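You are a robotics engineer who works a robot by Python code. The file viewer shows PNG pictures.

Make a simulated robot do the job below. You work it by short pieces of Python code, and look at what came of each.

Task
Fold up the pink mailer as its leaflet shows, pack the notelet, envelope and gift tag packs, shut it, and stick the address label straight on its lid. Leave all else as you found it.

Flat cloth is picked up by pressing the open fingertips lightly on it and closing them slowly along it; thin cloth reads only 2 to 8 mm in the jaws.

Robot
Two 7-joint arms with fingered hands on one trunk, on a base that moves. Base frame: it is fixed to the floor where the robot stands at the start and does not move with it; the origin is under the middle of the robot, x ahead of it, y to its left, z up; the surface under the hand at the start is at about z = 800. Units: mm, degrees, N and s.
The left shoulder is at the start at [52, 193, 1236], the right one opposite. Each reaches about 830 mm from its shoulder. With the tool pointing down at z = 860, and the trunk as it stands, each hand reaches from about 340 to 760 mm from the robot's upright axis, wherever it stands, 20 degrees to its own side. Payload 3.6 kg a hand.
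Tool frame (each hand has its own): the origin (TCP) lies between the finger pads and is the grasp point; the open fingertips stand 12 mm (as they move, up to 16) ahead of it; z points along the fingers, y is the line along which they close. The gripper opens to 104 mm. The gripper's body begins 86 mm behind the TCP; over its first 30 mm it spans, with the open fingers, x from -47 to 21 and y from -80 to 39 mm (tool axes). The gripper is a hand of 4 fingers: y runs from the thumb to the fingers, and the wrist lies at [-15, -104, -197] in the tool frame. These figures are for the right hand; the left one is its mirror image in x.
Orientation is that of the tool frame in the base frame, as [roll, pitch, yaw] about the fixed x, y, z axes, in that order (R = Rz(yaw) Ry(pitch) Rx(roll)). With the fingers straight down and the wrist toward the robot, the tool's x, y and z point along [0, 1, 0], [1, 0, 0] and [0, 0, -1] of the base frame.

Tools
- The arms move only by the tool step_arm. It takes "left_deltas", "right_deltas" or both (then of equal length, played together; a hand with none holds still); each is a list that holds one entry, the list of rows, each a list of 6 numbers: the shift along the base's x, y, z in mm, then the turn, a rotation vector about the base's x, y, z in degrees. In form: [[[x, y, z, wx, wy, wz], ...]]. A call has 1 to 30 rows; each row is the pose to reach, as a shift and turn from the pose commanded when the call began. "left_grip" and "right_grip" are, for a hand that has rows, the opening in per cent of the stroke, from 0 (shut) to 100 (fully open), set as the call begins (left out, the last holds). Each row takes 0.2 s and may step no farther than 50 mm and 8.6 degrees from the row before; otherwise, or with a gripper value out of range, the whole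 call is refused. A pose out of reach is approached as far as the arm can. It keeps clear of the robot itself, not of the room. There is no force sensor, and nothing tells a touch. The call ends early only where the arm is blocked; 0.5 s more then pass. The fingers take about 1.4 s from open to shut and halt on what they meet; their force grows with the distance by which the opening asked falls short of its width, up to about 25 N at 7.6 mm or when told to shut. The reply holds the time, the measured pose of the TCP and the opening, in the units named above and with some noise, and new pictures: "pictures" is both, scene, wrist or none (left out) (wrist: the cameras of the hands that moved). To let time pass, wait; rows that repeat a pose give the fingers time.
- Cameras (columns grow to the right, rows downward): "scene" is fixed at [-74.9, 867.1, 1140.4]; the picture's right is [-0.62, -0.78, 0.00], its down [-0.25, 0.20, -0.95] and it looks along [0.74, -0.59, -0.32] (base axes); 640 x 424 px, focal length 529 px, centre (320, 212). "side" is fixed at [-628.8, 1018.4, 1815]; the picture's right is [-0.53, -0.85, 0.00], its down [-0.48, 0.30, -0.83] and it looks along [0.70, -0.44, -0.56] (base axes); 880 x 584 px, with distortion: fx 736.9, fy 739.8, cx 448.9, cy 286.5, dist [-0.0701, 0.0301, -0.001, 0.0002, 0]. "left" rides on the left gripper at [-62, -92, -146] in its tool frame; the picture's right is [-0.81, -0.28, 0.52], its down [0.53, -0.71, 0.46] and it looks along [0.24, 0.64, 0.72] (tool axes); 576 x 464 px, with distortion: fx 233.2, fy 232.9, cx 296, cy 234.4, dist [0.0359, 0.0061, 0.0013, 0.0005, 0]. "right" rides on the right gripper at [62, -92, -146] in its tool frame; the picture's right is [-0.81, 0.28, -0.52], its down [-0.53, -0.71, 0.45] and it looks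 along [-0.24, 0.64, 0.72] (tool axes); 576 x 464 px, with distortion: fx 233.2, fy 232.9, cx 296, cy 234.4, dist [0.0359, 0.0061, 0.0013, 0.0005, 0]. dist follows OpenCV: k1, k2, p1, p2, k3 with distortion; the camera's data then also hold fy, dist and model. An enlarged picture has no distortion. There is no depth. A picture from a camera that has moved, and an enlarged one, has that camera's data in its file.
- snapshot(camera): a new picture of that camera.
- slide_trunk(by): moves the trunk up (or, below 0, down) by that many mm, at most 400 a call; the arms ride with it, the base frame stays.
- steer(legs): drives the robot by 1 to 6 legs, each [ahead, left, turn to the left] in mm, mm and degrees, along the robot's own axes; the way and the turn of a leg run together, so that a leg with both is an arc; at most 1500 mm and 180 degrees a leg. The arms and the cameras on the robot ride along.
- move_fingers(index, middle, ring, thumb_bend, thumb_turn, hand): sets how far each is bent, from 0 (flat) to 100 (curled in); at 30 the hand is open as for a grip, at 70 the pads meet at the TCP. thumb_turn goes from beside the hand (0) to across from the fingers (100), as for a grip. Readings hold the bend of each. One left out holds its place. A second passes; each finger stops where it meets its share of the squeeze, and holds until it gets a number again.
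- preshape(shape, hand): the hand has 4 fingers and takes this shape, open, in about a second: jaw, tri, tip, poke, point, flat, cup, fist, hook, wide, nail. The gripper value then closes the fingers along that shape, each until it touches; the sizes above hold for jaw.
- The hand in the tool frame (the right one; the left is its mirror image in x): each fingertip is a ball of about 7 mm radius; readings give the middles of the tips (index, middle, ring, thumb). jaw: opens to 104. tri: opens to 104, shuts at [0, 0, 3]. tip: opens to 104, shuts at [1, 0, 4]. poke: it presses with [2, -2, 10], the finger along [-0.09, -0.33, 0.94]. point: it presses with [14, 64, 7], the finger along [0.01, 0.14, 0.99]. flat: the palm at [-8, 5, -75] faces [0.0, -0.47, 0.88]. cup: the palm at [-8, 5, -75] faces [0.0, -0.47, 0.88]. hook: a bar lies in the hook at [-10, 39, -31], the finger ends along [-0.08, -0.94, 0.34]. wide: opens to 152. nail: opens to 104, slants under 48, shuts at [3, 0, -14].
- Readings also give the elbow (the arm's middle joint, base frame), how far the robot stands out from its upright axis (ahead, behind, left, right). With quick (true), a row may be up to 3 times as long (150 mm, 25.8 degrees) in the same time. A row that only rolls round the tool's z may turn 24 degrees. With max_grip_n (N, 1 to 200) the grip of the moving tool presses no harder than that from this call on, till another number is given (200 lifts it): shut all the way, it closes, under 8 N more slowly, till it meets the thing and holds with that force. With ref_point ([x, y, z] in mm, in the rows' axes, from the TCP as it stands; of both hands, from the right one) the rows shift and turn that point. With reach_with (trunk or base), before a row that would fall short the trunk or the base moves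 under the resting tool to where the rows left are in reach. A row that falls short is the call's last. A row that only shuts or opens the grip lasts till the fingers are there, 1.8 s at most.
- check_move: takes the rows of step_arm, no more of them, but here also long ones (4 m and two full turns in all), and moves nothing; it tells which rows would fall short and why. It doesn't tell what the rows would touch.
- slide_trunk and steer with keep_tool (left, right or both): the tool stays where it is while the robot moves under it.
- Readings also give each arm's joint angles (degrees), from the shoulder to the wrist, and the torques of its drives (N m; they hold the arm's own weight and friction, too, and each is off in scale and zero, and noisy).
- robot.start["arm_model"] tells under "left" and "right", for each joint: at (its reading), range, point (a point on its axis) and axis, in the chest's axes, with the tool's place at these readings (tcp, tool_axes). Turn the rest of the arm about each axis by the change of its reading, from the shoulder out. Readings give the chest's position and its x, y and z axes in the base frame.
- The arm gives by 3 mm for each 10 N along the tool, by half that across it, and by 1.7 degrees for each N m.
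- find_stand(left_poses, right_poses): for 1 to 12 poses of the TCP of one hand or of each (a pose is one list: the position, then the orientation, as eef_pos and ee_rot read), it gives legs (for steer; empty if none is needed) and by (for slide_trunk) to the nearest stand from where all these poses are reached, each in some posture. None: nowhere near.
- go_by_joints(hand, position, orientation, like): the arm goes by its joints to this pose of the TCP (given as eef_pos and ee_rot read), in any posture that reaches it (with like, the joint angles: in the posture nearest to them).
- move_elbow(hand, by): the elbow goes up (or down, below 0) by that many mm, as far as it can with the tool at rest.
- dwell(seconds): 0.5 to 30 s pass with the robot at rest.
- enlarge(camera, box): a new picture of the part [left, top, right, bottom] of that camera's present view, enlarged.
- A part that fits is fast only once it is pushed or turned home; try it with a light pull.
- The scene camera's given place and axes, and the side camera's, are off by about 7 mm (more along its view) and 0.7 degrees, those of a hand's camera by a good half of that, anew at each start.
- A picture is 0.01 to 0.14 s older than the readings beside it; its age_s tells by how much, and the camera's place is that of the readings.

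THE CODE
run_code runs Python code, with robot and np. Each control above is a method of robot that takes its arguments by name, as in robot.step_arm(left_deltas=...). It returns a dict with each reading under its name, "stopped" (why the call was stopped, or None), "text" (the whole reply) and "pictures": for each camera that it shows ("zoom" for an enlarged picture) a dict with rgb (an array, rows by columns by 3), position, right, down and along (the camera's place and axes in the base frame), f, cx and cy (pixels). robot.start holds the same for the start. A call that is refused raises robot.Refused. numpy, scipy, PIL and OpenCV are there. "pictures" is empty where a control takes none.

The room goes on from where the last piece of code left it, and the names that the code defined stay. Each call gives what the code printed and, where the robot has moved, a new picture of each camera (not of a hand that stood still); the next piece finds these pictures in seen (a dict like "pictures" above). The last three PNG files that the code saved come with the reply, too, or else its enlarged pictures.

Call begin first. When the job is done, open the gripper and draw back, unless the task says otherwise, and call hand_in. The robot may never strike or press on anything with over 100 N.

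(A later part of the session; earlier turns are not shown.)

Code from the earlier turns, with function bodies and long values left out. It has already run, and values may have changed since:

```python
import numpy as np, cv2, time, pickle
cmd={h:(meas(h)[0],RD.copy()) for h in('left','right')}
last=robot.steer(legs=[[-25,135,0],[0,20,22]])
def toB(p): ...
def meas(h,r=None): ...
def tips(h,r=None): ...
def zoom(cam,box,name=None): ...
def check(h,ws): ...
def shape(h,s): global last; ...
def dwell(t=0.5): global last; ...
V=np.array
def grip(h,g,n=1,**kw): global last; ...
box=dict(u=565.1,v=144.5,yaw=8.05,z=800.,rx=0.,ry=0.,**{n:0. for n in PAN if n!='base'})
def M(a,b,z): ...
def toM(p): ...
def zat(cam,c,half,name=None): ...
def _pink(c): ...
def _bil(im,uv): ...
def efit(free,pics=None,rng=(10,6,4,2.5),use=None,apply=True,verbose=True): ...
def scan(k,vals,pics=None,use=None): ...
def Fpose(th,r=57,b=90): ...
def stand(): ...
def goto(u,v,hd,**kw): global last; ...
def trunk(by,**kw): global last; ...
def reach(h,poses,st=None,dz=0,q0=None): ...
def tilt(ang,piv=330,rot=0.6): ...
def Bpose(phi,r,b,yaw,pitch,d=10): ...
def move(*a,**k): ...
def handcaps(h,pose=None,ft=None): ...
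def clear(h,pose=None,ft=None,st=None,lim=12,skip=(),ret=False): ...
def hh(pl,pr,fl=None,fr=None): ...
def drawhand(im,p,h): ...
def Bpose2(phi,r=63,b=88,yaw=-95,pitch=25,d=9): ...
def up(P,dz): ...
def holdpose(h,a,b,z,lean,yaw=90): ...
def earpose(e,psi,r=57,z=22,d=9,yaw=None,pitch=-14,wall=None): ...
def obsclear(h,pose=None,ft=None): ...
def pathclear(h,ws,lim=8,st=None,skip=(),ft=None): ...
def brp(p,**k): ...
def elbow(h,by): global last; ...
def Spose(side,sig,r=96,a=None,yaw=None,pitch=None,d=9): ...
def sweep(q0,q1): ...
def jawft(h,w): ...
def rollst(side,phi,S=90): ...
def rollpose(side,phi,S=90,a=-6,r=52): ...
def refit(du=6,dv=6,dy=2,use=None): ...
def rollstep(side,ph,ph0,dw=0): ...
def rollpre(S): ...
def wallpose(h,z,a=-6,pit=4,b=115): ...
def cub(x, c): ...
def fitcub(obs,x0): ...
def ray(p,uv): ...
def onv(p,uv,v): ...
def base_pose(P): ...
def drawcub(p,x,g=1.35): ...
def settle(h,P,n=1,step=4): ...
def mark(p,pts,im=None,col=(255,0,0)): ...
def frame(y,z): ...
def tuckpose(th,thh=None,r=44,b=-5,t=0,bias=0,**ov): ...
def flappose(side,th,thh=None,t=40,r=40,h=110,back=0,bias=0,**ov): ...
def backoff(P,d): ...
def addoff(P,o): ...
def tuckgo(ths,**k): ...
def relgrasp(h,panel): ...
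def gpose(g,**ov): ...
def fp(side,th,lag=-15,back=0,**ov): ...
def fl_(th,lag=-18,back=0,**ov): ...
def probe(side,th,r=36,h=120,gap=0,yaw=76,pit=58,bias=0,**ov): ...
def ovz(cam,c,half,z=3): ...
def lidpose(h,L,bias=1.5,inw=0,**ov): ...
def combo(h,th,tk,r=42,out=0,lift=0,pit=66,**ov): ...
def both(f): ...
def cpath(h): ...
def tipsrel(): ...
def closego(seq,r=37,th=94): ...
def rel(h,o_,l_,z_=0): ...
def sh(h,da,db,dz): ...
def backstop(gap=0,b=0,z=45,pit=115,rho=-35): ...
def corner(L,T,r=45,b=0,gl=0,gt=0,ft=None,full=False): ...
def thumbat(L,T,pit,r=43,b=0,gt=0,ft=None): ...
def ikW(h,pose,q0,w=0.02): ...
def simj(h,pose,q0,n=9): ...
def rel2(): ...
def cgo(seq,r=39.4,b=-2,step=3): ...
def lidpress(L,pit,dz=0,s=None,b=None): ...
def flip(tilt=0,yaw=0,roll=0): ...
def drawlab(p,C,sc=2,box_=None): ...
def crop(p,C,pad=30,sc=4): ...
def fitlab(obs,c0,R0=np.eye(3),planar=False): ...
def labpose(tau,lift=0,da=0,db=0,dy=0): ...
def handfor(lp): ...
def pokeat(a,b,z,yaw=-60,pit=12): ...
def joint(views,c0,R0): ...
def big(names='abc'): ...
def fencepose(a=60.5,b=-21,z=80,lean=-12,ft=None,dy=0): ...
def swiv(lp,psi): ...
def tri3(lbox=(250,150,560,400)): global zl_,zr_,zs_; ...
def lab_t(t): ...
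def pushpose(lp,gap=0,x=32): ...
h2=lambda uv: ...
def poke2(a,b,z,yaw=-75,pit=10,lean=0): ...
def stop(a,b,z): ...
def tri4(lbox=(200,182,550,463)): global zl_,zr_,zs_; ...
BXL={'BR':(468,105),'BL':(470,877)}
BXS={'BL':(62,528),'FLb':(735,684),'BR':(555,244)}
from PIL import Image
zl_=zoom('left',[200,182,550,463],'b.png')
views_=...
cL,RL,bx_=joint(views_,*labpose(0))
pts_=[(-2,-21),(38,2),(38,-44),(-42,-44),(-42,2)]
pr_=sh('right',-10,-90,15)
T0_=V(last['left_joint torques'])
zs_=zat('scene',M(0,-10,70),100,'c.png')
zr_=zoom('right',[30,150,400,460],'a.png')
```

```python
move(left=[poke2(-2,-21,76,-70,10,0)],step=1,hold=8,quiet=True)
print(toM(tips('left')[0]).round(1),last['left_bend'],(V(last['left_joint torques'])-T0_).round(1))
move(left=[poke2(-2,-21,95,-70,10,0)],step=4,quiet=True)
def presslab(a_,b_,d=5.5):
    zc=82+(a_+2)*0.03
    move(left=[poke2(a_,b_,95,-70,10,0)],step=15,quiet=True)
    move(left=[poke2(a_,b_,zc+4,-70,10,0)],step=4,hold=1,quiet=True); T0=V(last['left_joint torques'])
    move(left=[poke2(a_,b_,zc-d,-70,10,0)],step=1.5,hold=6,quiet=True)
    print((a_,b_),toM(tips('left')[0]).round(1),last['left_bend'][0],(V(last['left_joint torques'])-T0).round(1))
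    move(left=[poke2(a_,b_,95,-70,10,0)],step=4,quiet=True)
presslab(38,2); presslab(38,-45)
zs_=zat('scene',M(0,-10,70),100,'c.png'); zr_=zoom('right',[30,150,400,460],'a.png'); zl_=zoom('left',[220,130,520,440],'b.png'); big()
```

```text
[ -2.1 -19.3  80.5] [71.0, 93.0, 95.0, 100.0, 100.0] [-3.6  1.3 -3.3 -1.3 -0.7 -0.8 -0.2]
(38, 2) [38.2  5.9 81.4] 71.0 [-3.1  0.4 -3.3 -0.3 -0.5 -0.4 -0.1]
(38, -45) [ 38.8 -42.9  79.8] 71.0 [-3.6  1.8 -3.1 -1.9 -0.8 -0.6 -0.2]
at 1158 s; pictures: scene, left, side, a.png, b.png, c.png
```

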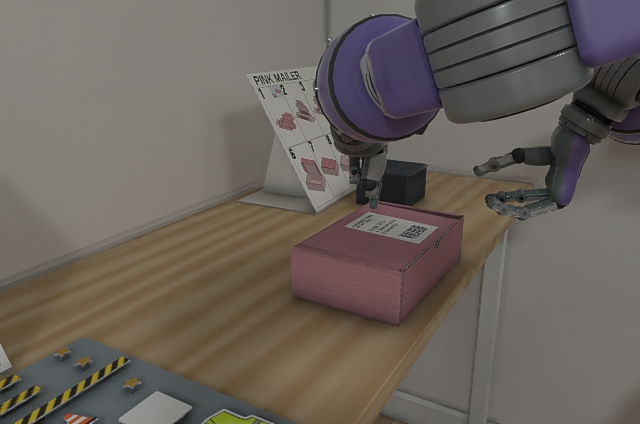

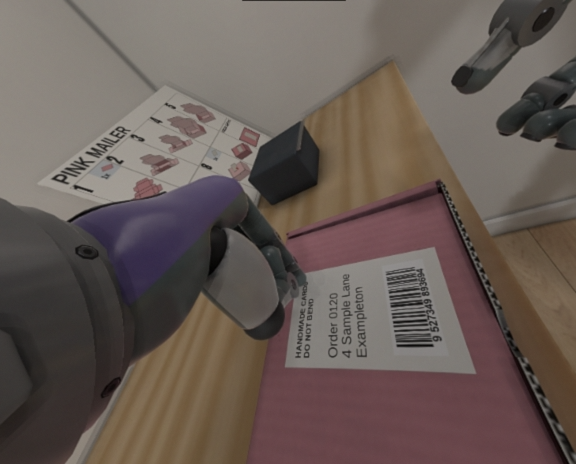

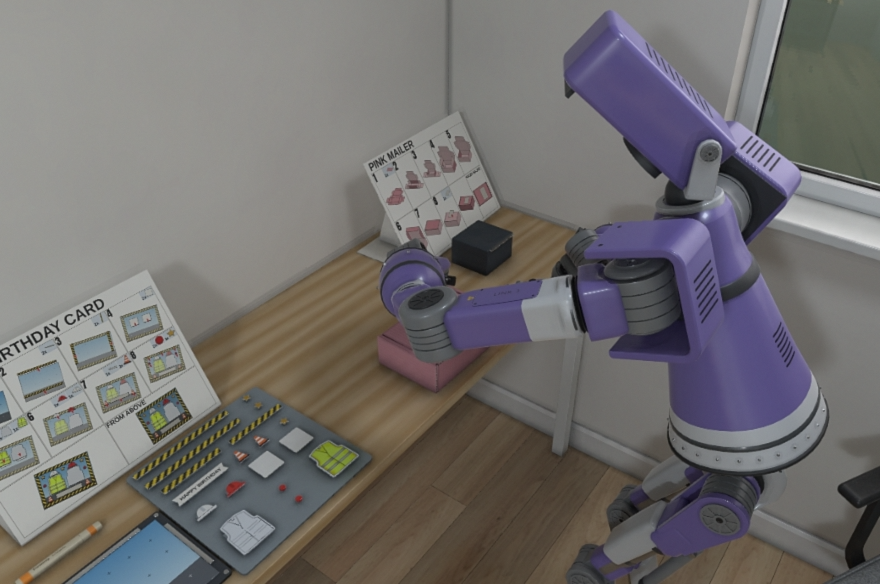

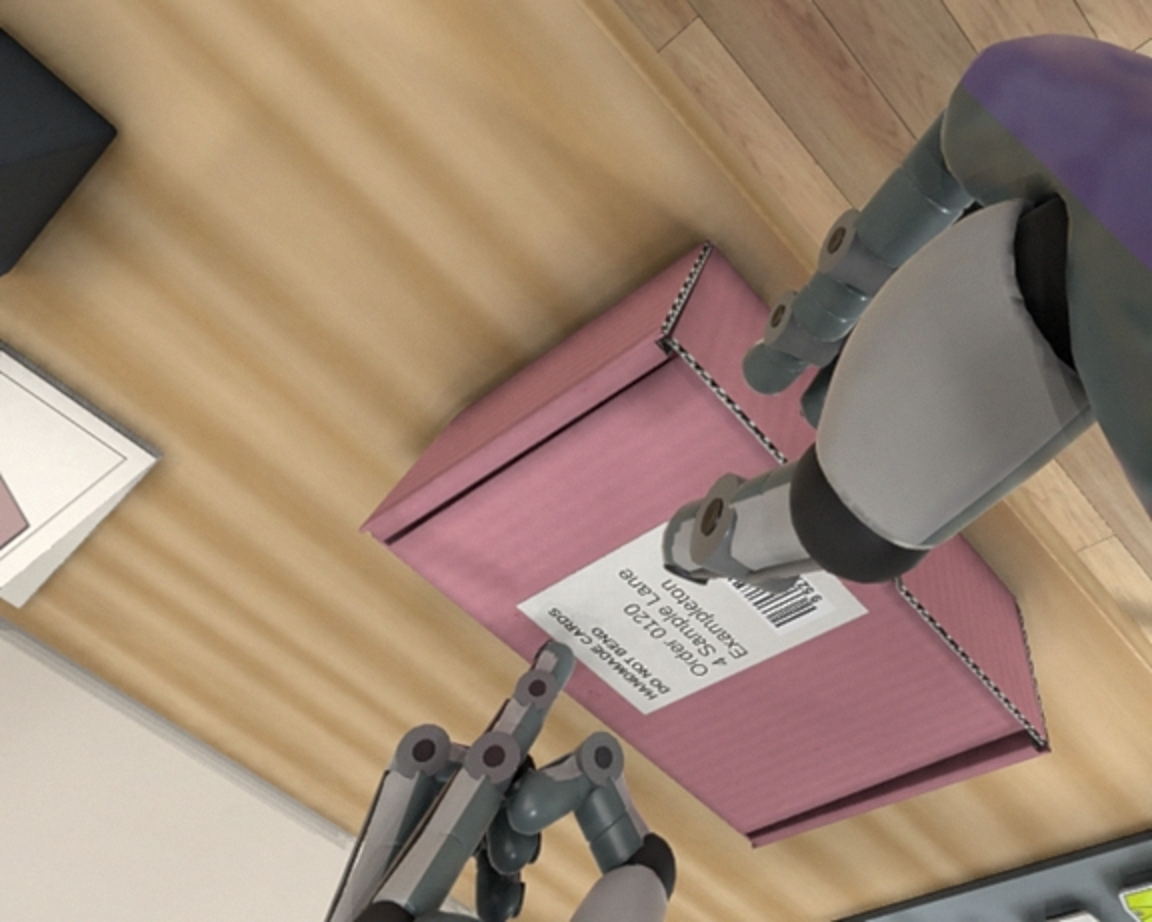

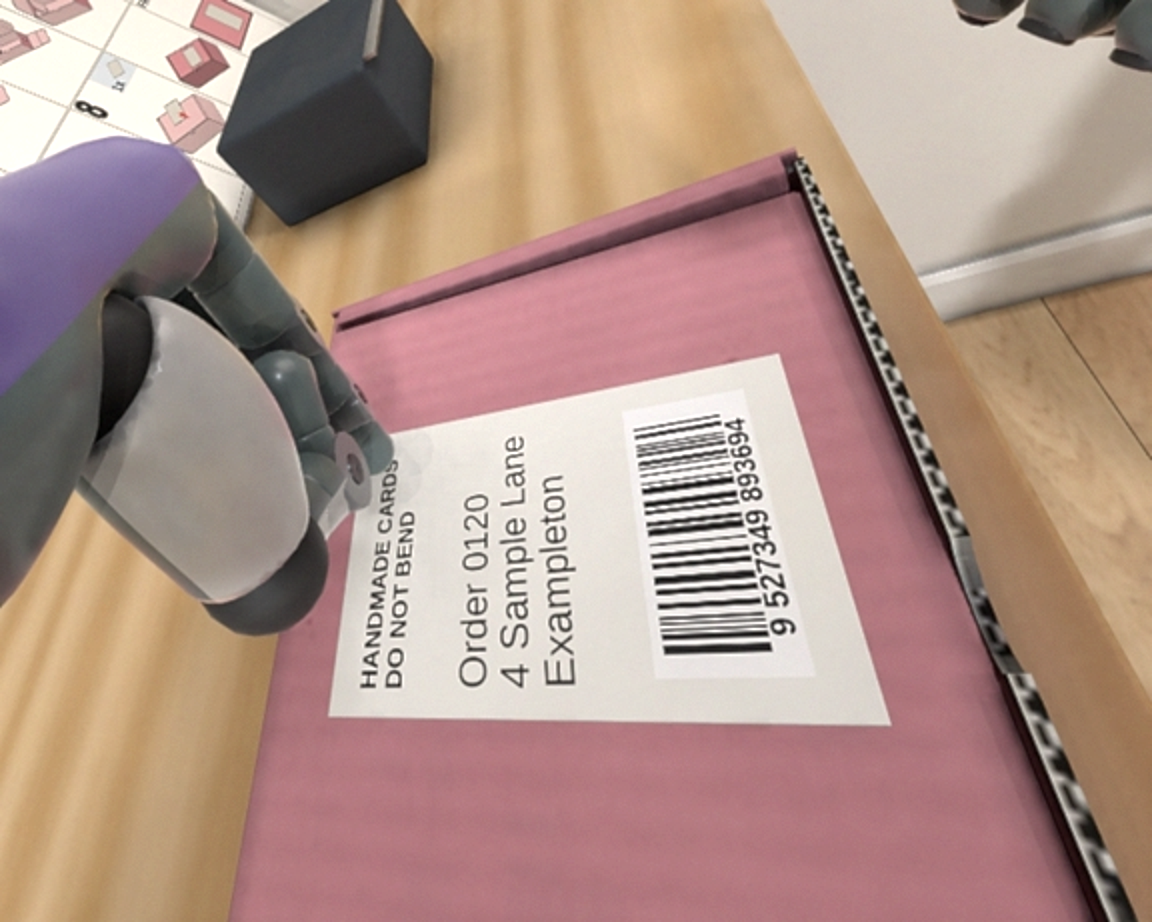

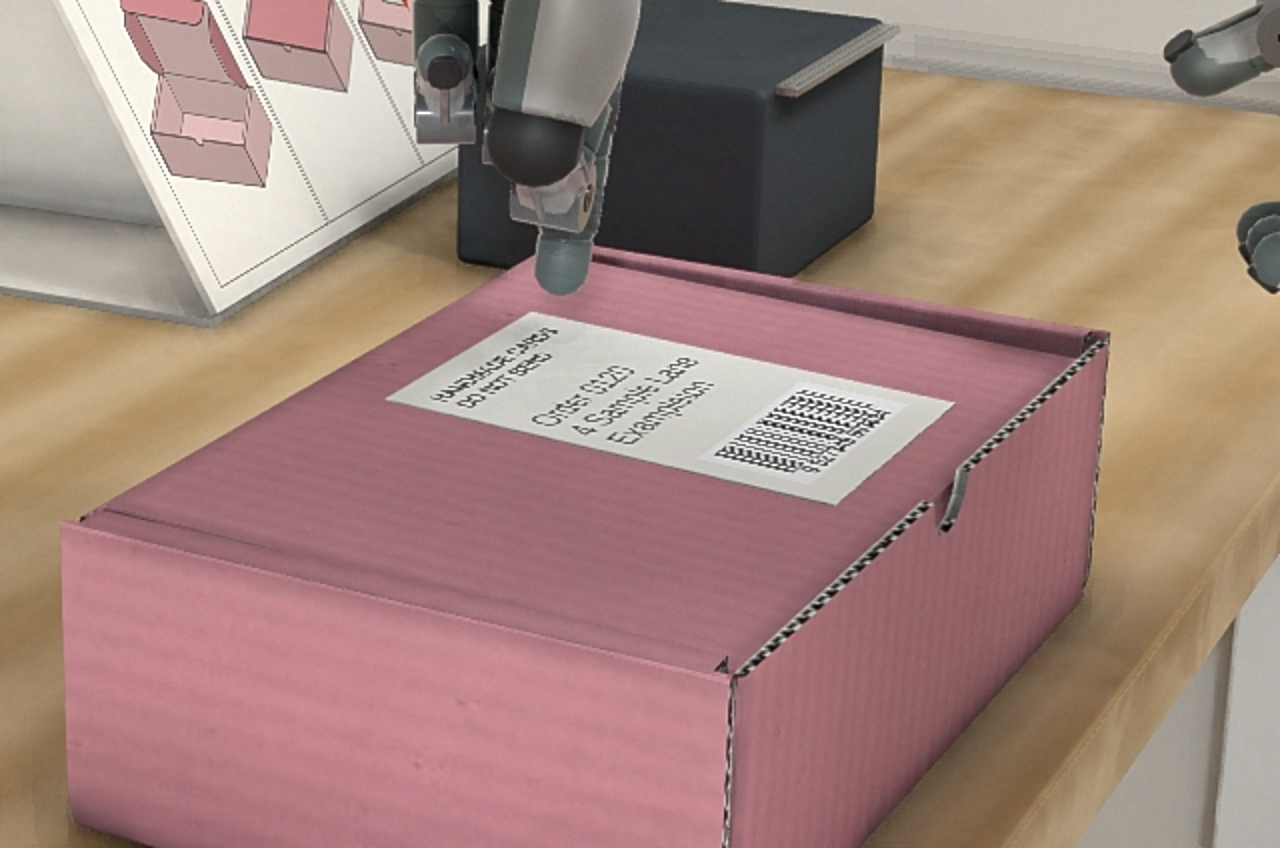

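```python
presslab(-2,-47); presslab(-42,-45); presslab(-42,2); presslab(-2,3); presslab(-2,-21,d=7)
move(left=[poke2(-2,-21,130,-70,10,0)],step=12)
zs_=zat('scene',M(0,-10,70),100,'c.png'); zr_=zoom('right',[30,150,400,460],'a.png'); zl_=zoom('left',[200,160,500,440],'b.png'); big()
```

```text
(-2, -47) [ -0.2 -44.4  78.5] 71.0 [-2.5  0.3 -2.3  0.  -0.1 -0.6 -0. ]
(-42, -45) [-43.5 -42.6  79. ] 71.0 [-2.7  1.3 -3.6 -1.1 -0.4 -1.  -0.2]
(-42, 2) [-40.8   4.6  78.8] 71.0 [-2.9  0.7 -3.5 -1.6 -0.6 -0.9 -0.2]
(-2, 3) [-1.7  3.4 79.3] 71.0 [-4.2  1.2 -4.5 -1.  -0.5 -1.1 -0.2]
(-2, -21) [ -0.1 -19.8  79.5] 72.0 [-4.2  1.2 -4.  -2.1 -0.7 -1.1 -0.2]
left at [537.3 151.  930.1] err [-0.1  0.7 -2.4] [0.3 0.2 0.2] w 0.1 J [ 95  37 -91  92  96 -36 -27]
at 1191 s; pictures: scene, left, side, a.png, b.png, c.png
```

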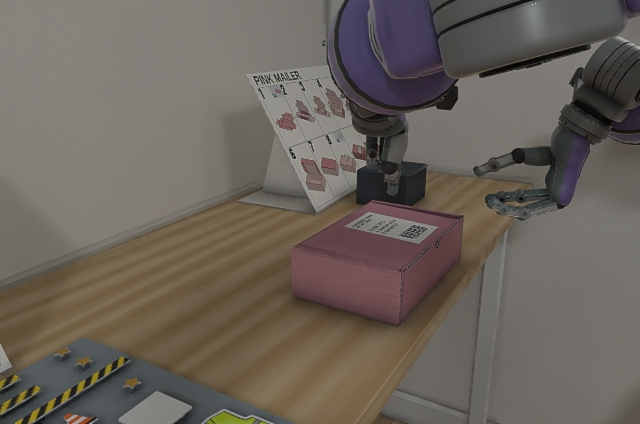

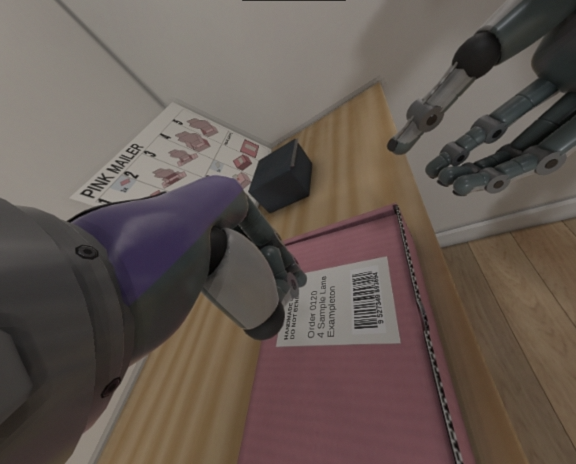

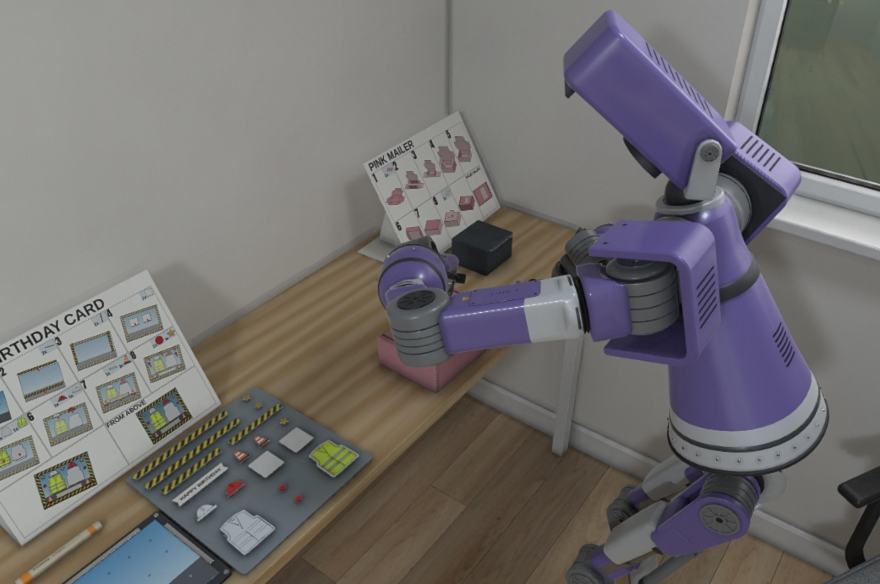

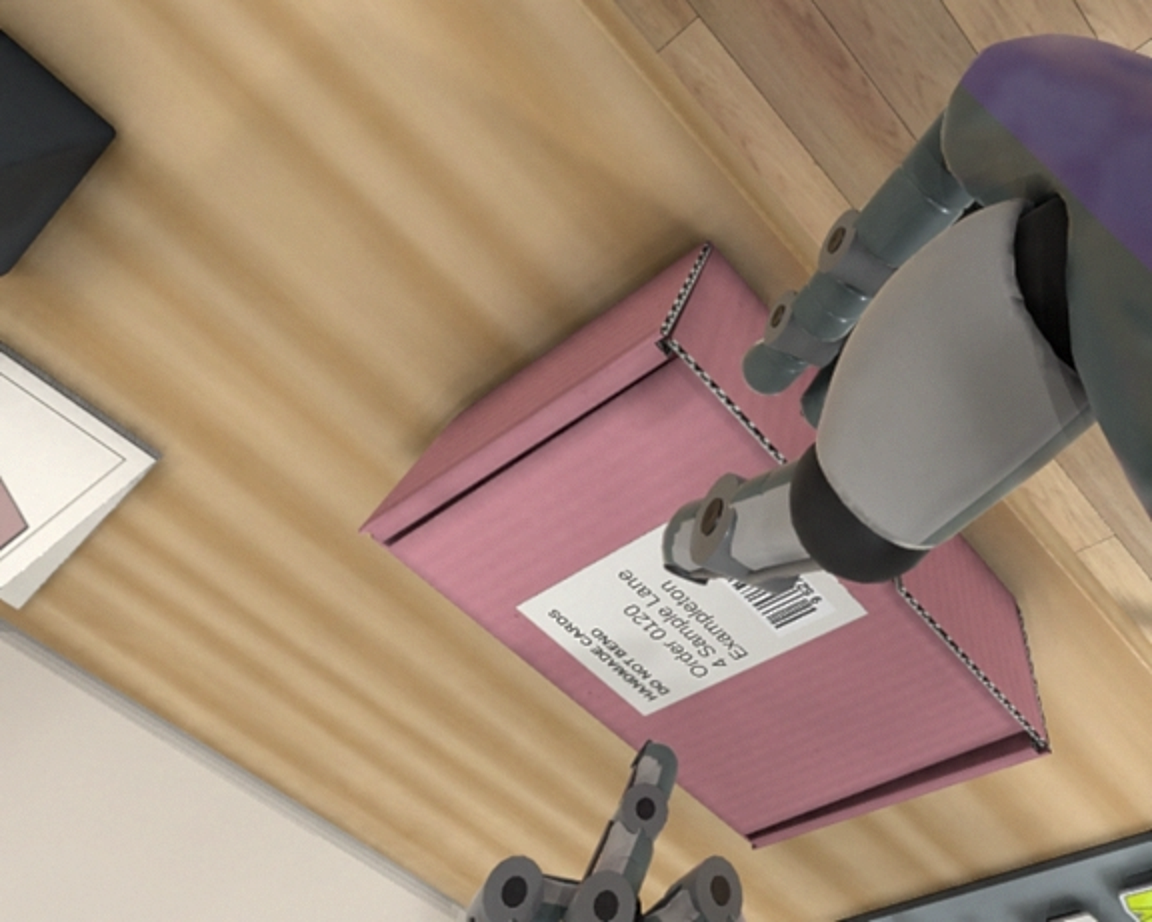

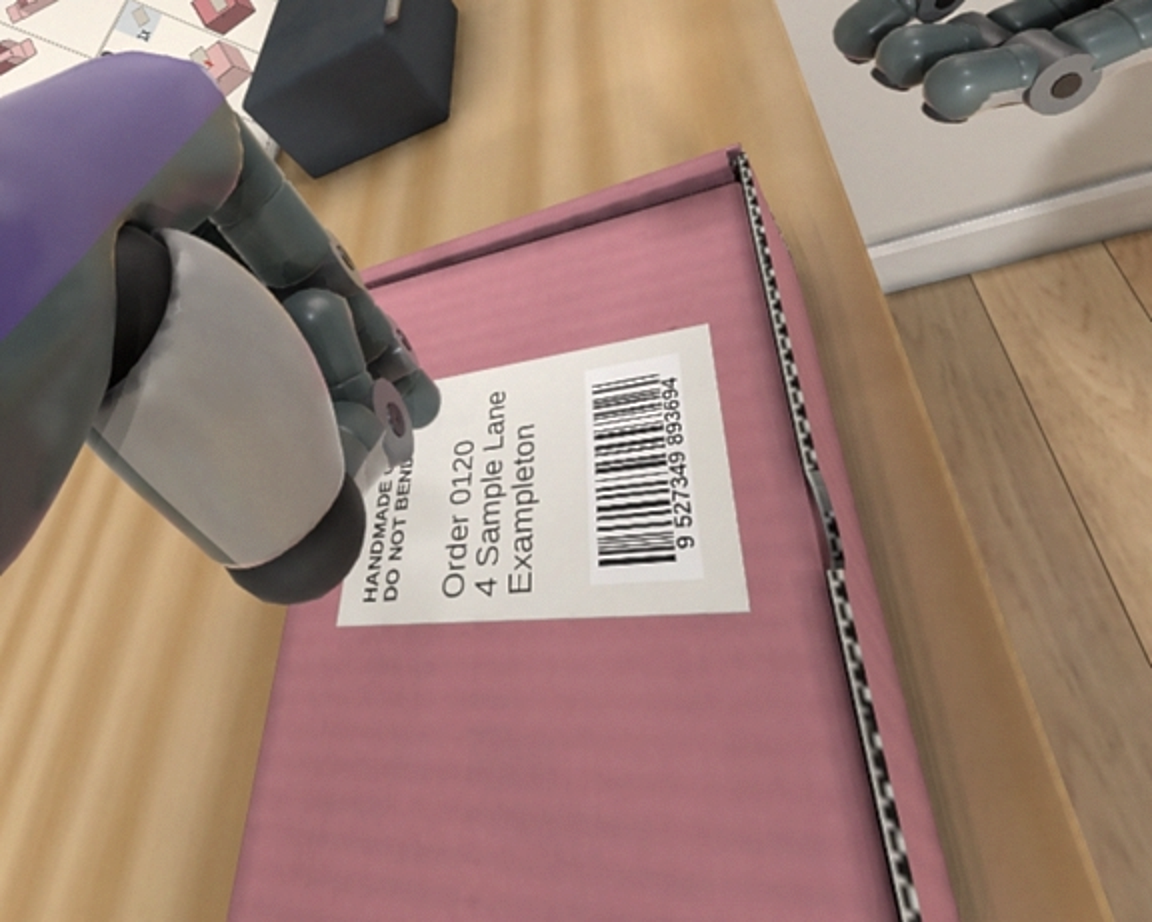

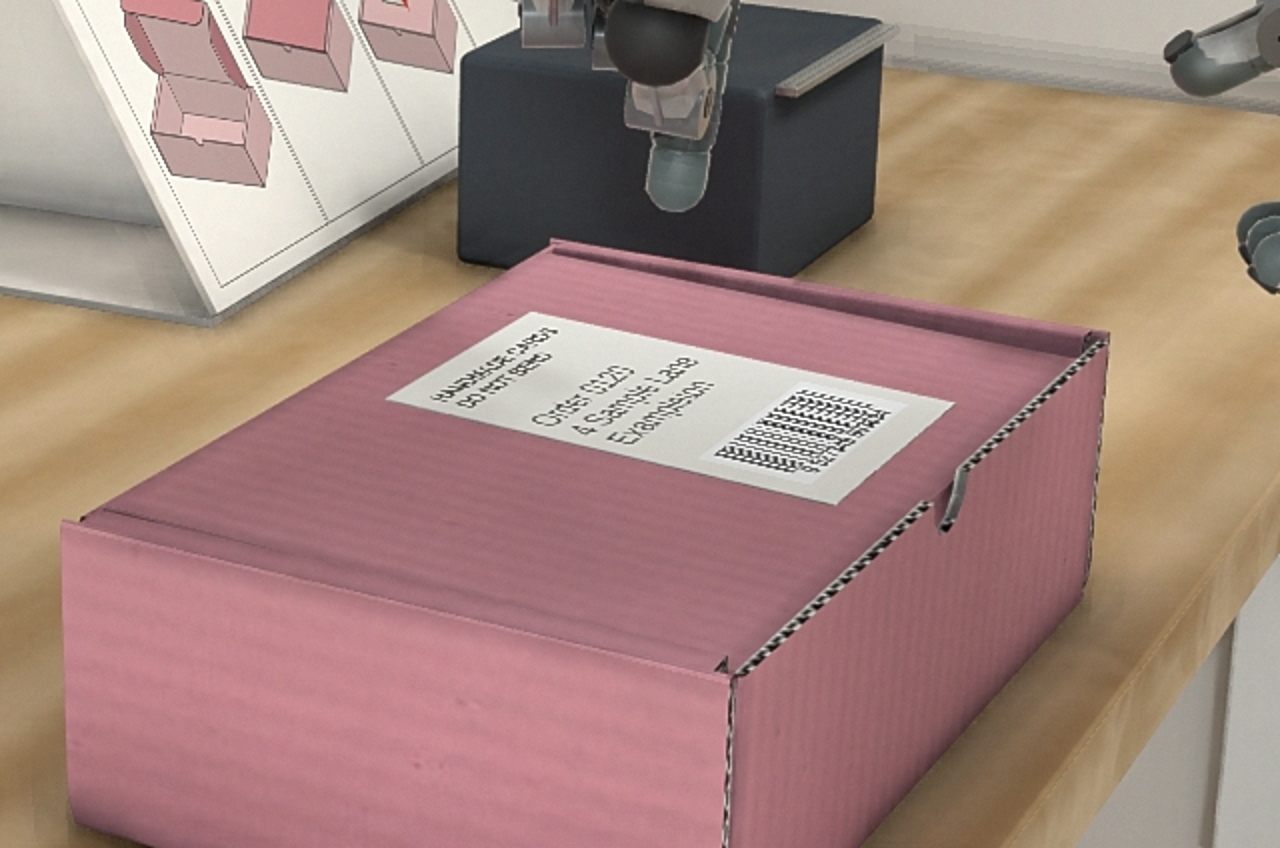

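```python
pl_=poke2(-30,130,230,-70,10,0); pr_=sh('right',-10,-60,120)
print(check('left',[poke2(-2,-21,180,-70,10,0),pl_]).split('\n')[0]); print(check('right',[sh('right',0,-20,60),pr_]).split('\n')[0]); print(hh(pl_,pr_))
move(left=[poke2(-2,-21,180,-70,10,0),pl_],step=25)
move(right=[sh('right',0,-20,60),pr_],step=25)
shape('left','jaw'); shape('right','jaw')
grip('left',100,3); grip('right',100,3)
dwell(5)
print(last['left_width'],last['right_width'],[toM(t).round(0).tolist() for t in tips('left')],[toM(t).round(0).tolist() for t in tips('right')])
```

```text
every row is in reach
right hand would fall short: row 1, 2 (row 1: joint 4 at its end (1 is at the shoulder); short by 8.0 mm and 0.0 degrees; the last pose is in reach with the trunk moved by 50.0 mm; with reach_with the robot looks for a place from which the rows are in reach)
('i1', 'r3', 262)
left at [ 514.9  303.4 1031.3] err [ 0.1  1.2 -1.2] [ 0.2 -0.   0.2] w 0.1 J [101  61 -82 102 114 -52 -42]
!! None [('right hand out of reach, approached as far as the arm can', 'row 3 (row 3: joint 4 at its end (1 is at the shoulder); short by 6.0 mm and 0.0 degrees)')]
right at [414.4  54.1 968.1] err [0. 0. 0.] [0. 0. 0.] w 29.2 J [  51   36  -54  144   25 -109 -126]
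Traceback (most recent call last):
  File "code253", line 4, in <module>
    move(right=[sh('right',0,-20,60),pr_],step=25)
    ~~~~^^^^^^^^^^^^^^^^^^^^^^^^^^^^^^^^^^^^^^^^^^
  File "code39", line 5, in move
    if not ok and not soft: raise RuntimeError('move fell short')
                            ^^^^^^^^^^^^^^^^^^^^^^^^^^^^^^^^^^^^^
RuntimeError: move fell short
at 1194 s; pictures: scene, right, left, side
```

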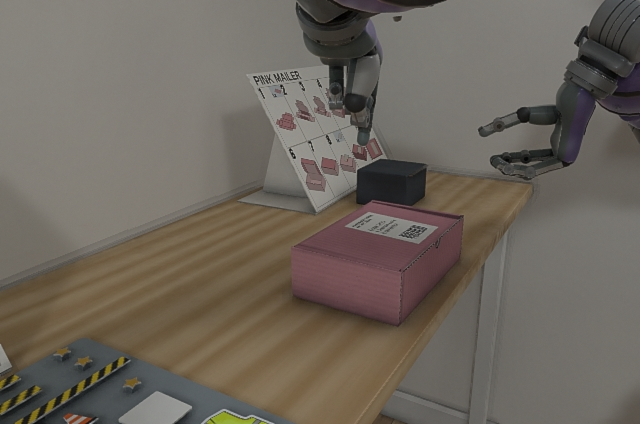

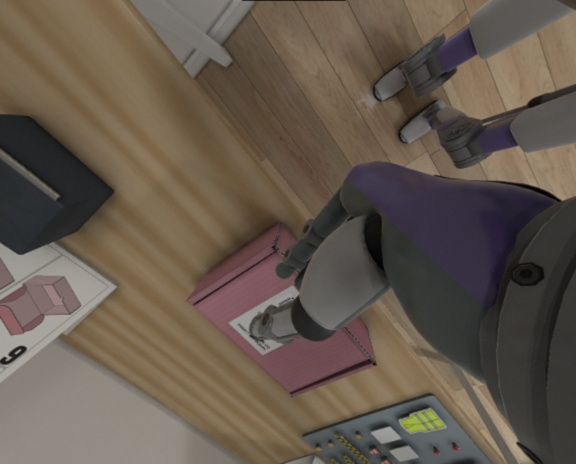

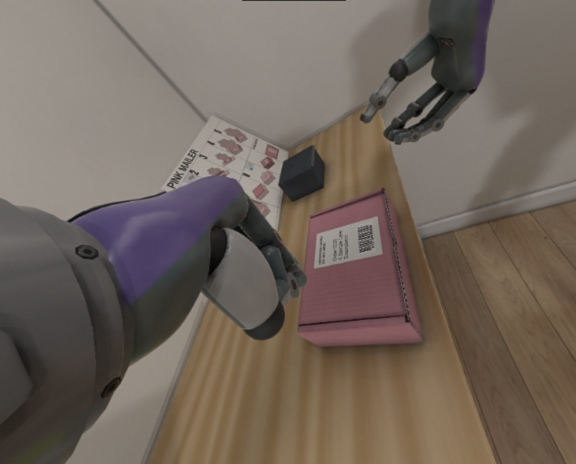

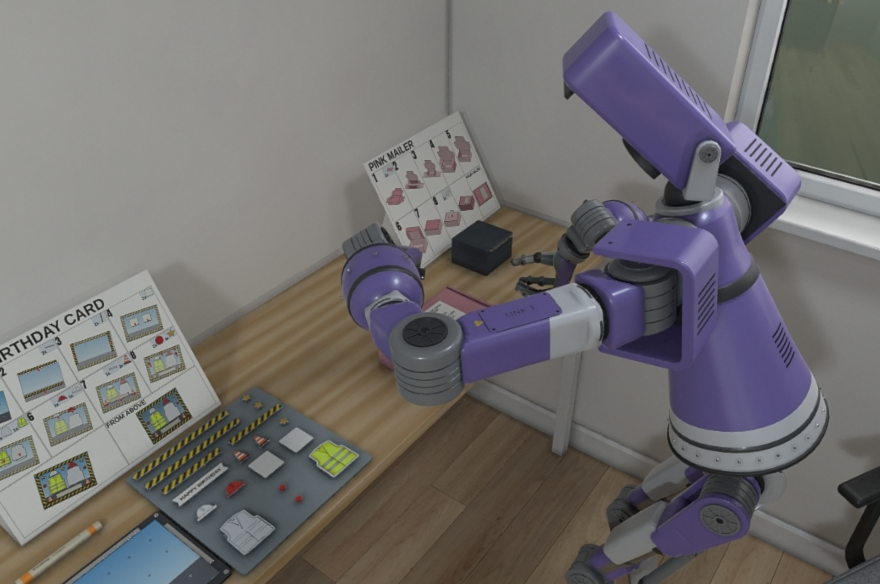

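```python
print(last['trunk travel left (down, up)'])
r_=robot.slide_trunk(by=80); print(r_['stopped'], r_['right_eef_pos'], r_['left_eef_pos'])
for h_ in ['left','right']:
    r_=robot.preshape(shape='jaw',hand=h_)
r_=robot.step_arm(left_deltas=[[[0,0,0,0,0,0]]*3],right_deltas=[[[0,0,0,0,0,0]]*3],left_grip=100,right_grip=100)
r_=robot.dwell(seconds=5)
print(r_['stopped'],r_['left_width'],r_['right_width'],r_['left_fingertips'],r_['right_fingertips'])
s1_=robot.snapshot(camera='side')['pictures']['side']['rgb']; s0_=robot.start['pictures']['side']['rgb']
c1_=robot.snapshot(camera='scene')['pictures']['scene']['rgb']; c0_=robot.start['pictures']['scene']['rgb']
Image.fromarray(np.hstack([s0_,s1_])).save('a.png'); Image.fromarray(np.hstack([c0_,c1_])).save('b.png')
Image.fromarray(np.clip(np.abs(s0_.astype(int)-s1_.astype(int))*3,0,255).astype(np.uint8)).save('c.png')
```

```text
[-466.0, 70.0]
None [362.6, 207.4, 1036.7] [362.2, 477.1, 1098.8]
None 103.8 96.8 [[-6.0, 59.1, 2.7], [10.5, 59.3, 4.6], [28.2, 60.5, -0.5], [0.6, -59.4, 2.3]] [[6.2, 57.0, 2.8], [-11.4, 59.2, 3.3], [-28.2, 59.1, -0.4], [-0.5, -59.2, 1.6]]
at 1204 s; pictures: scene, right, left, side, a.png, b.png, c.png
```

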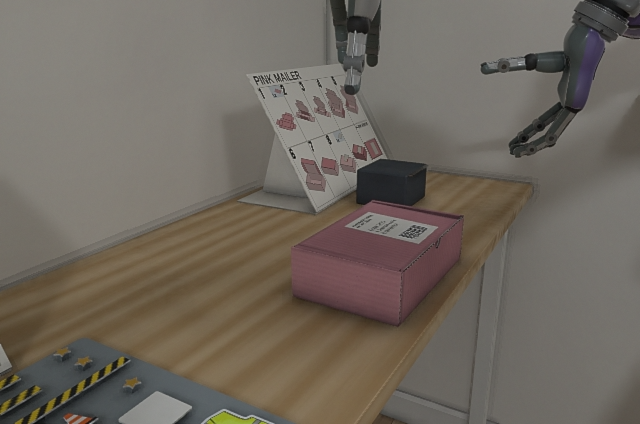

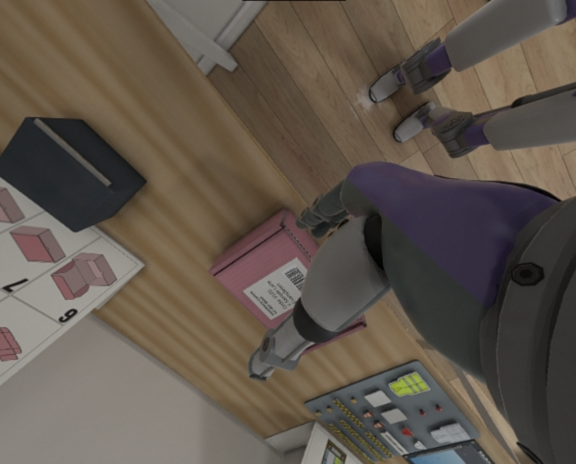

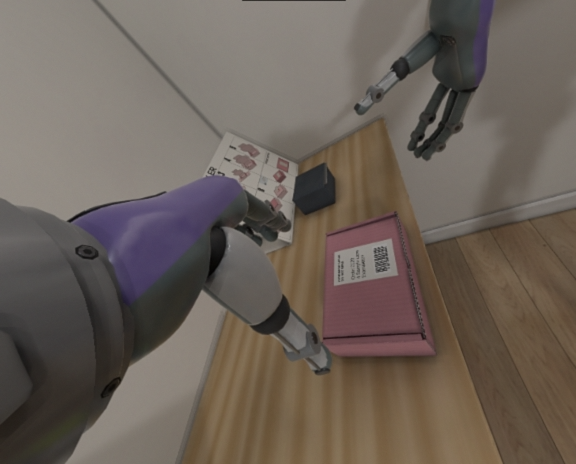

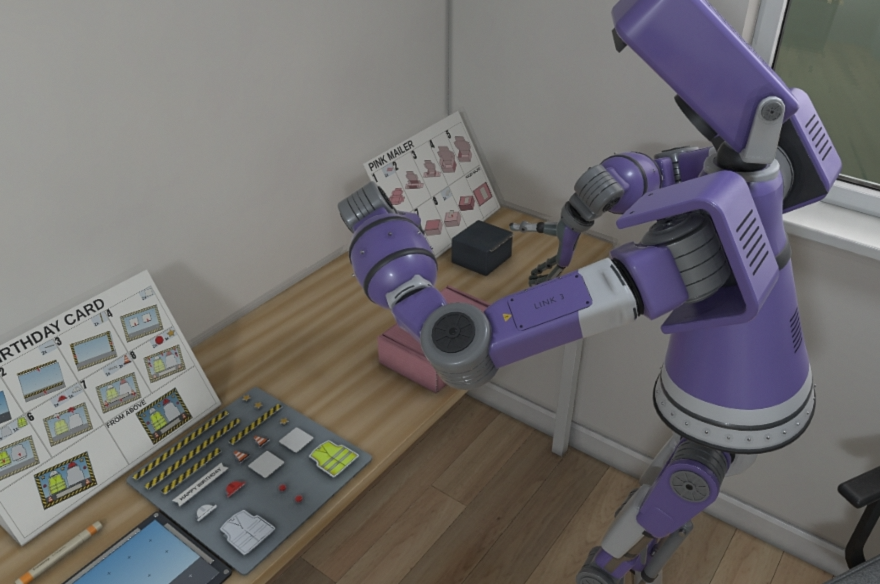

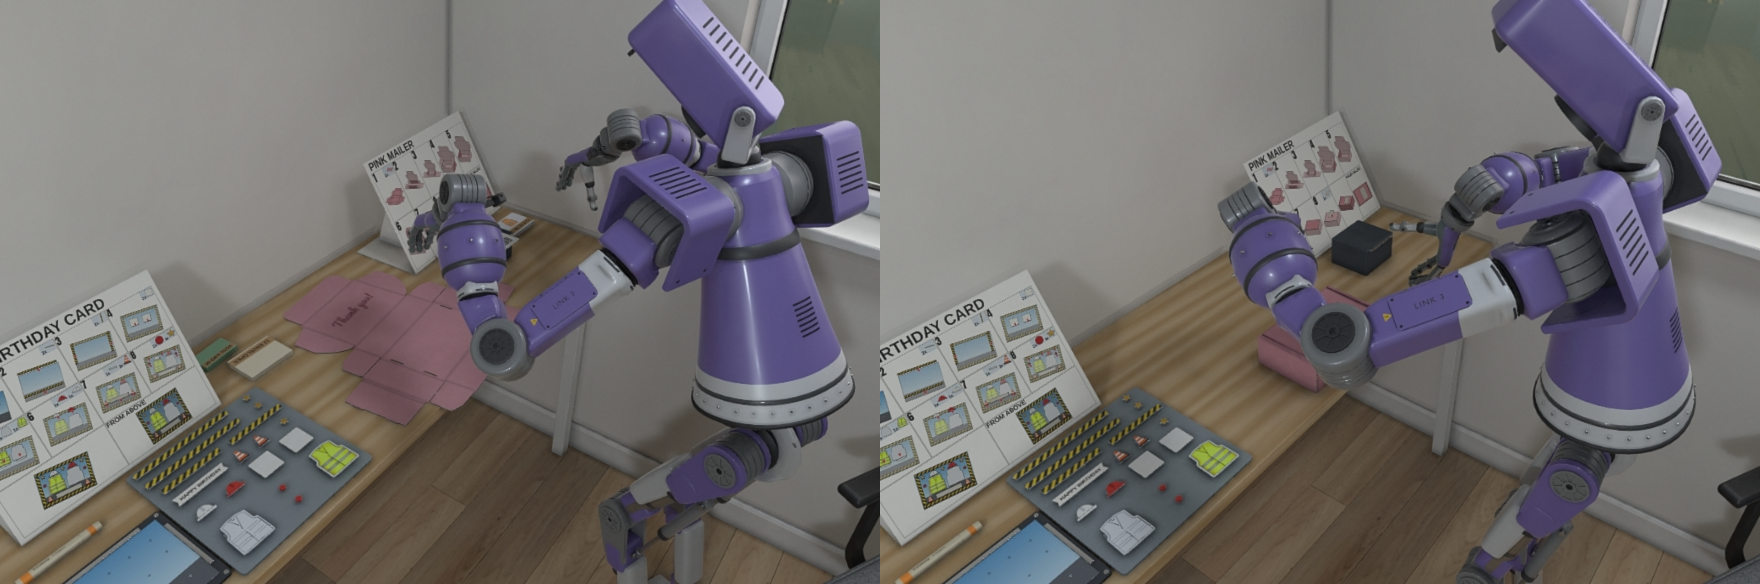

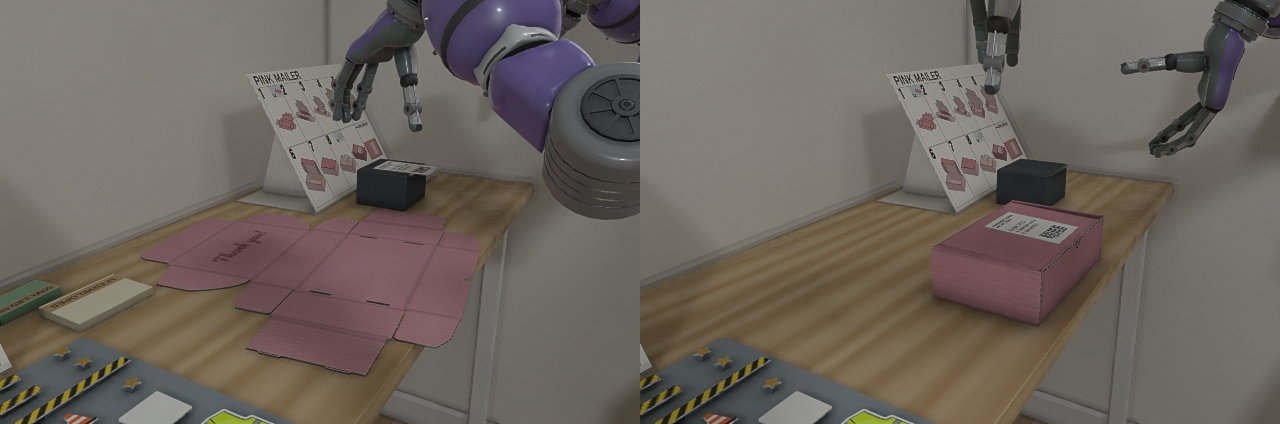

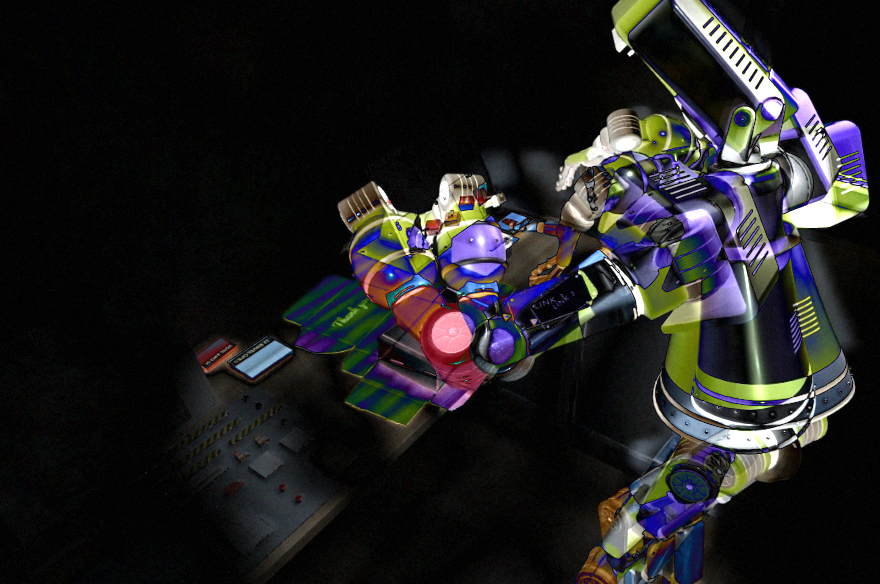

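Request:
hand_in()

```text
Handed in.
```

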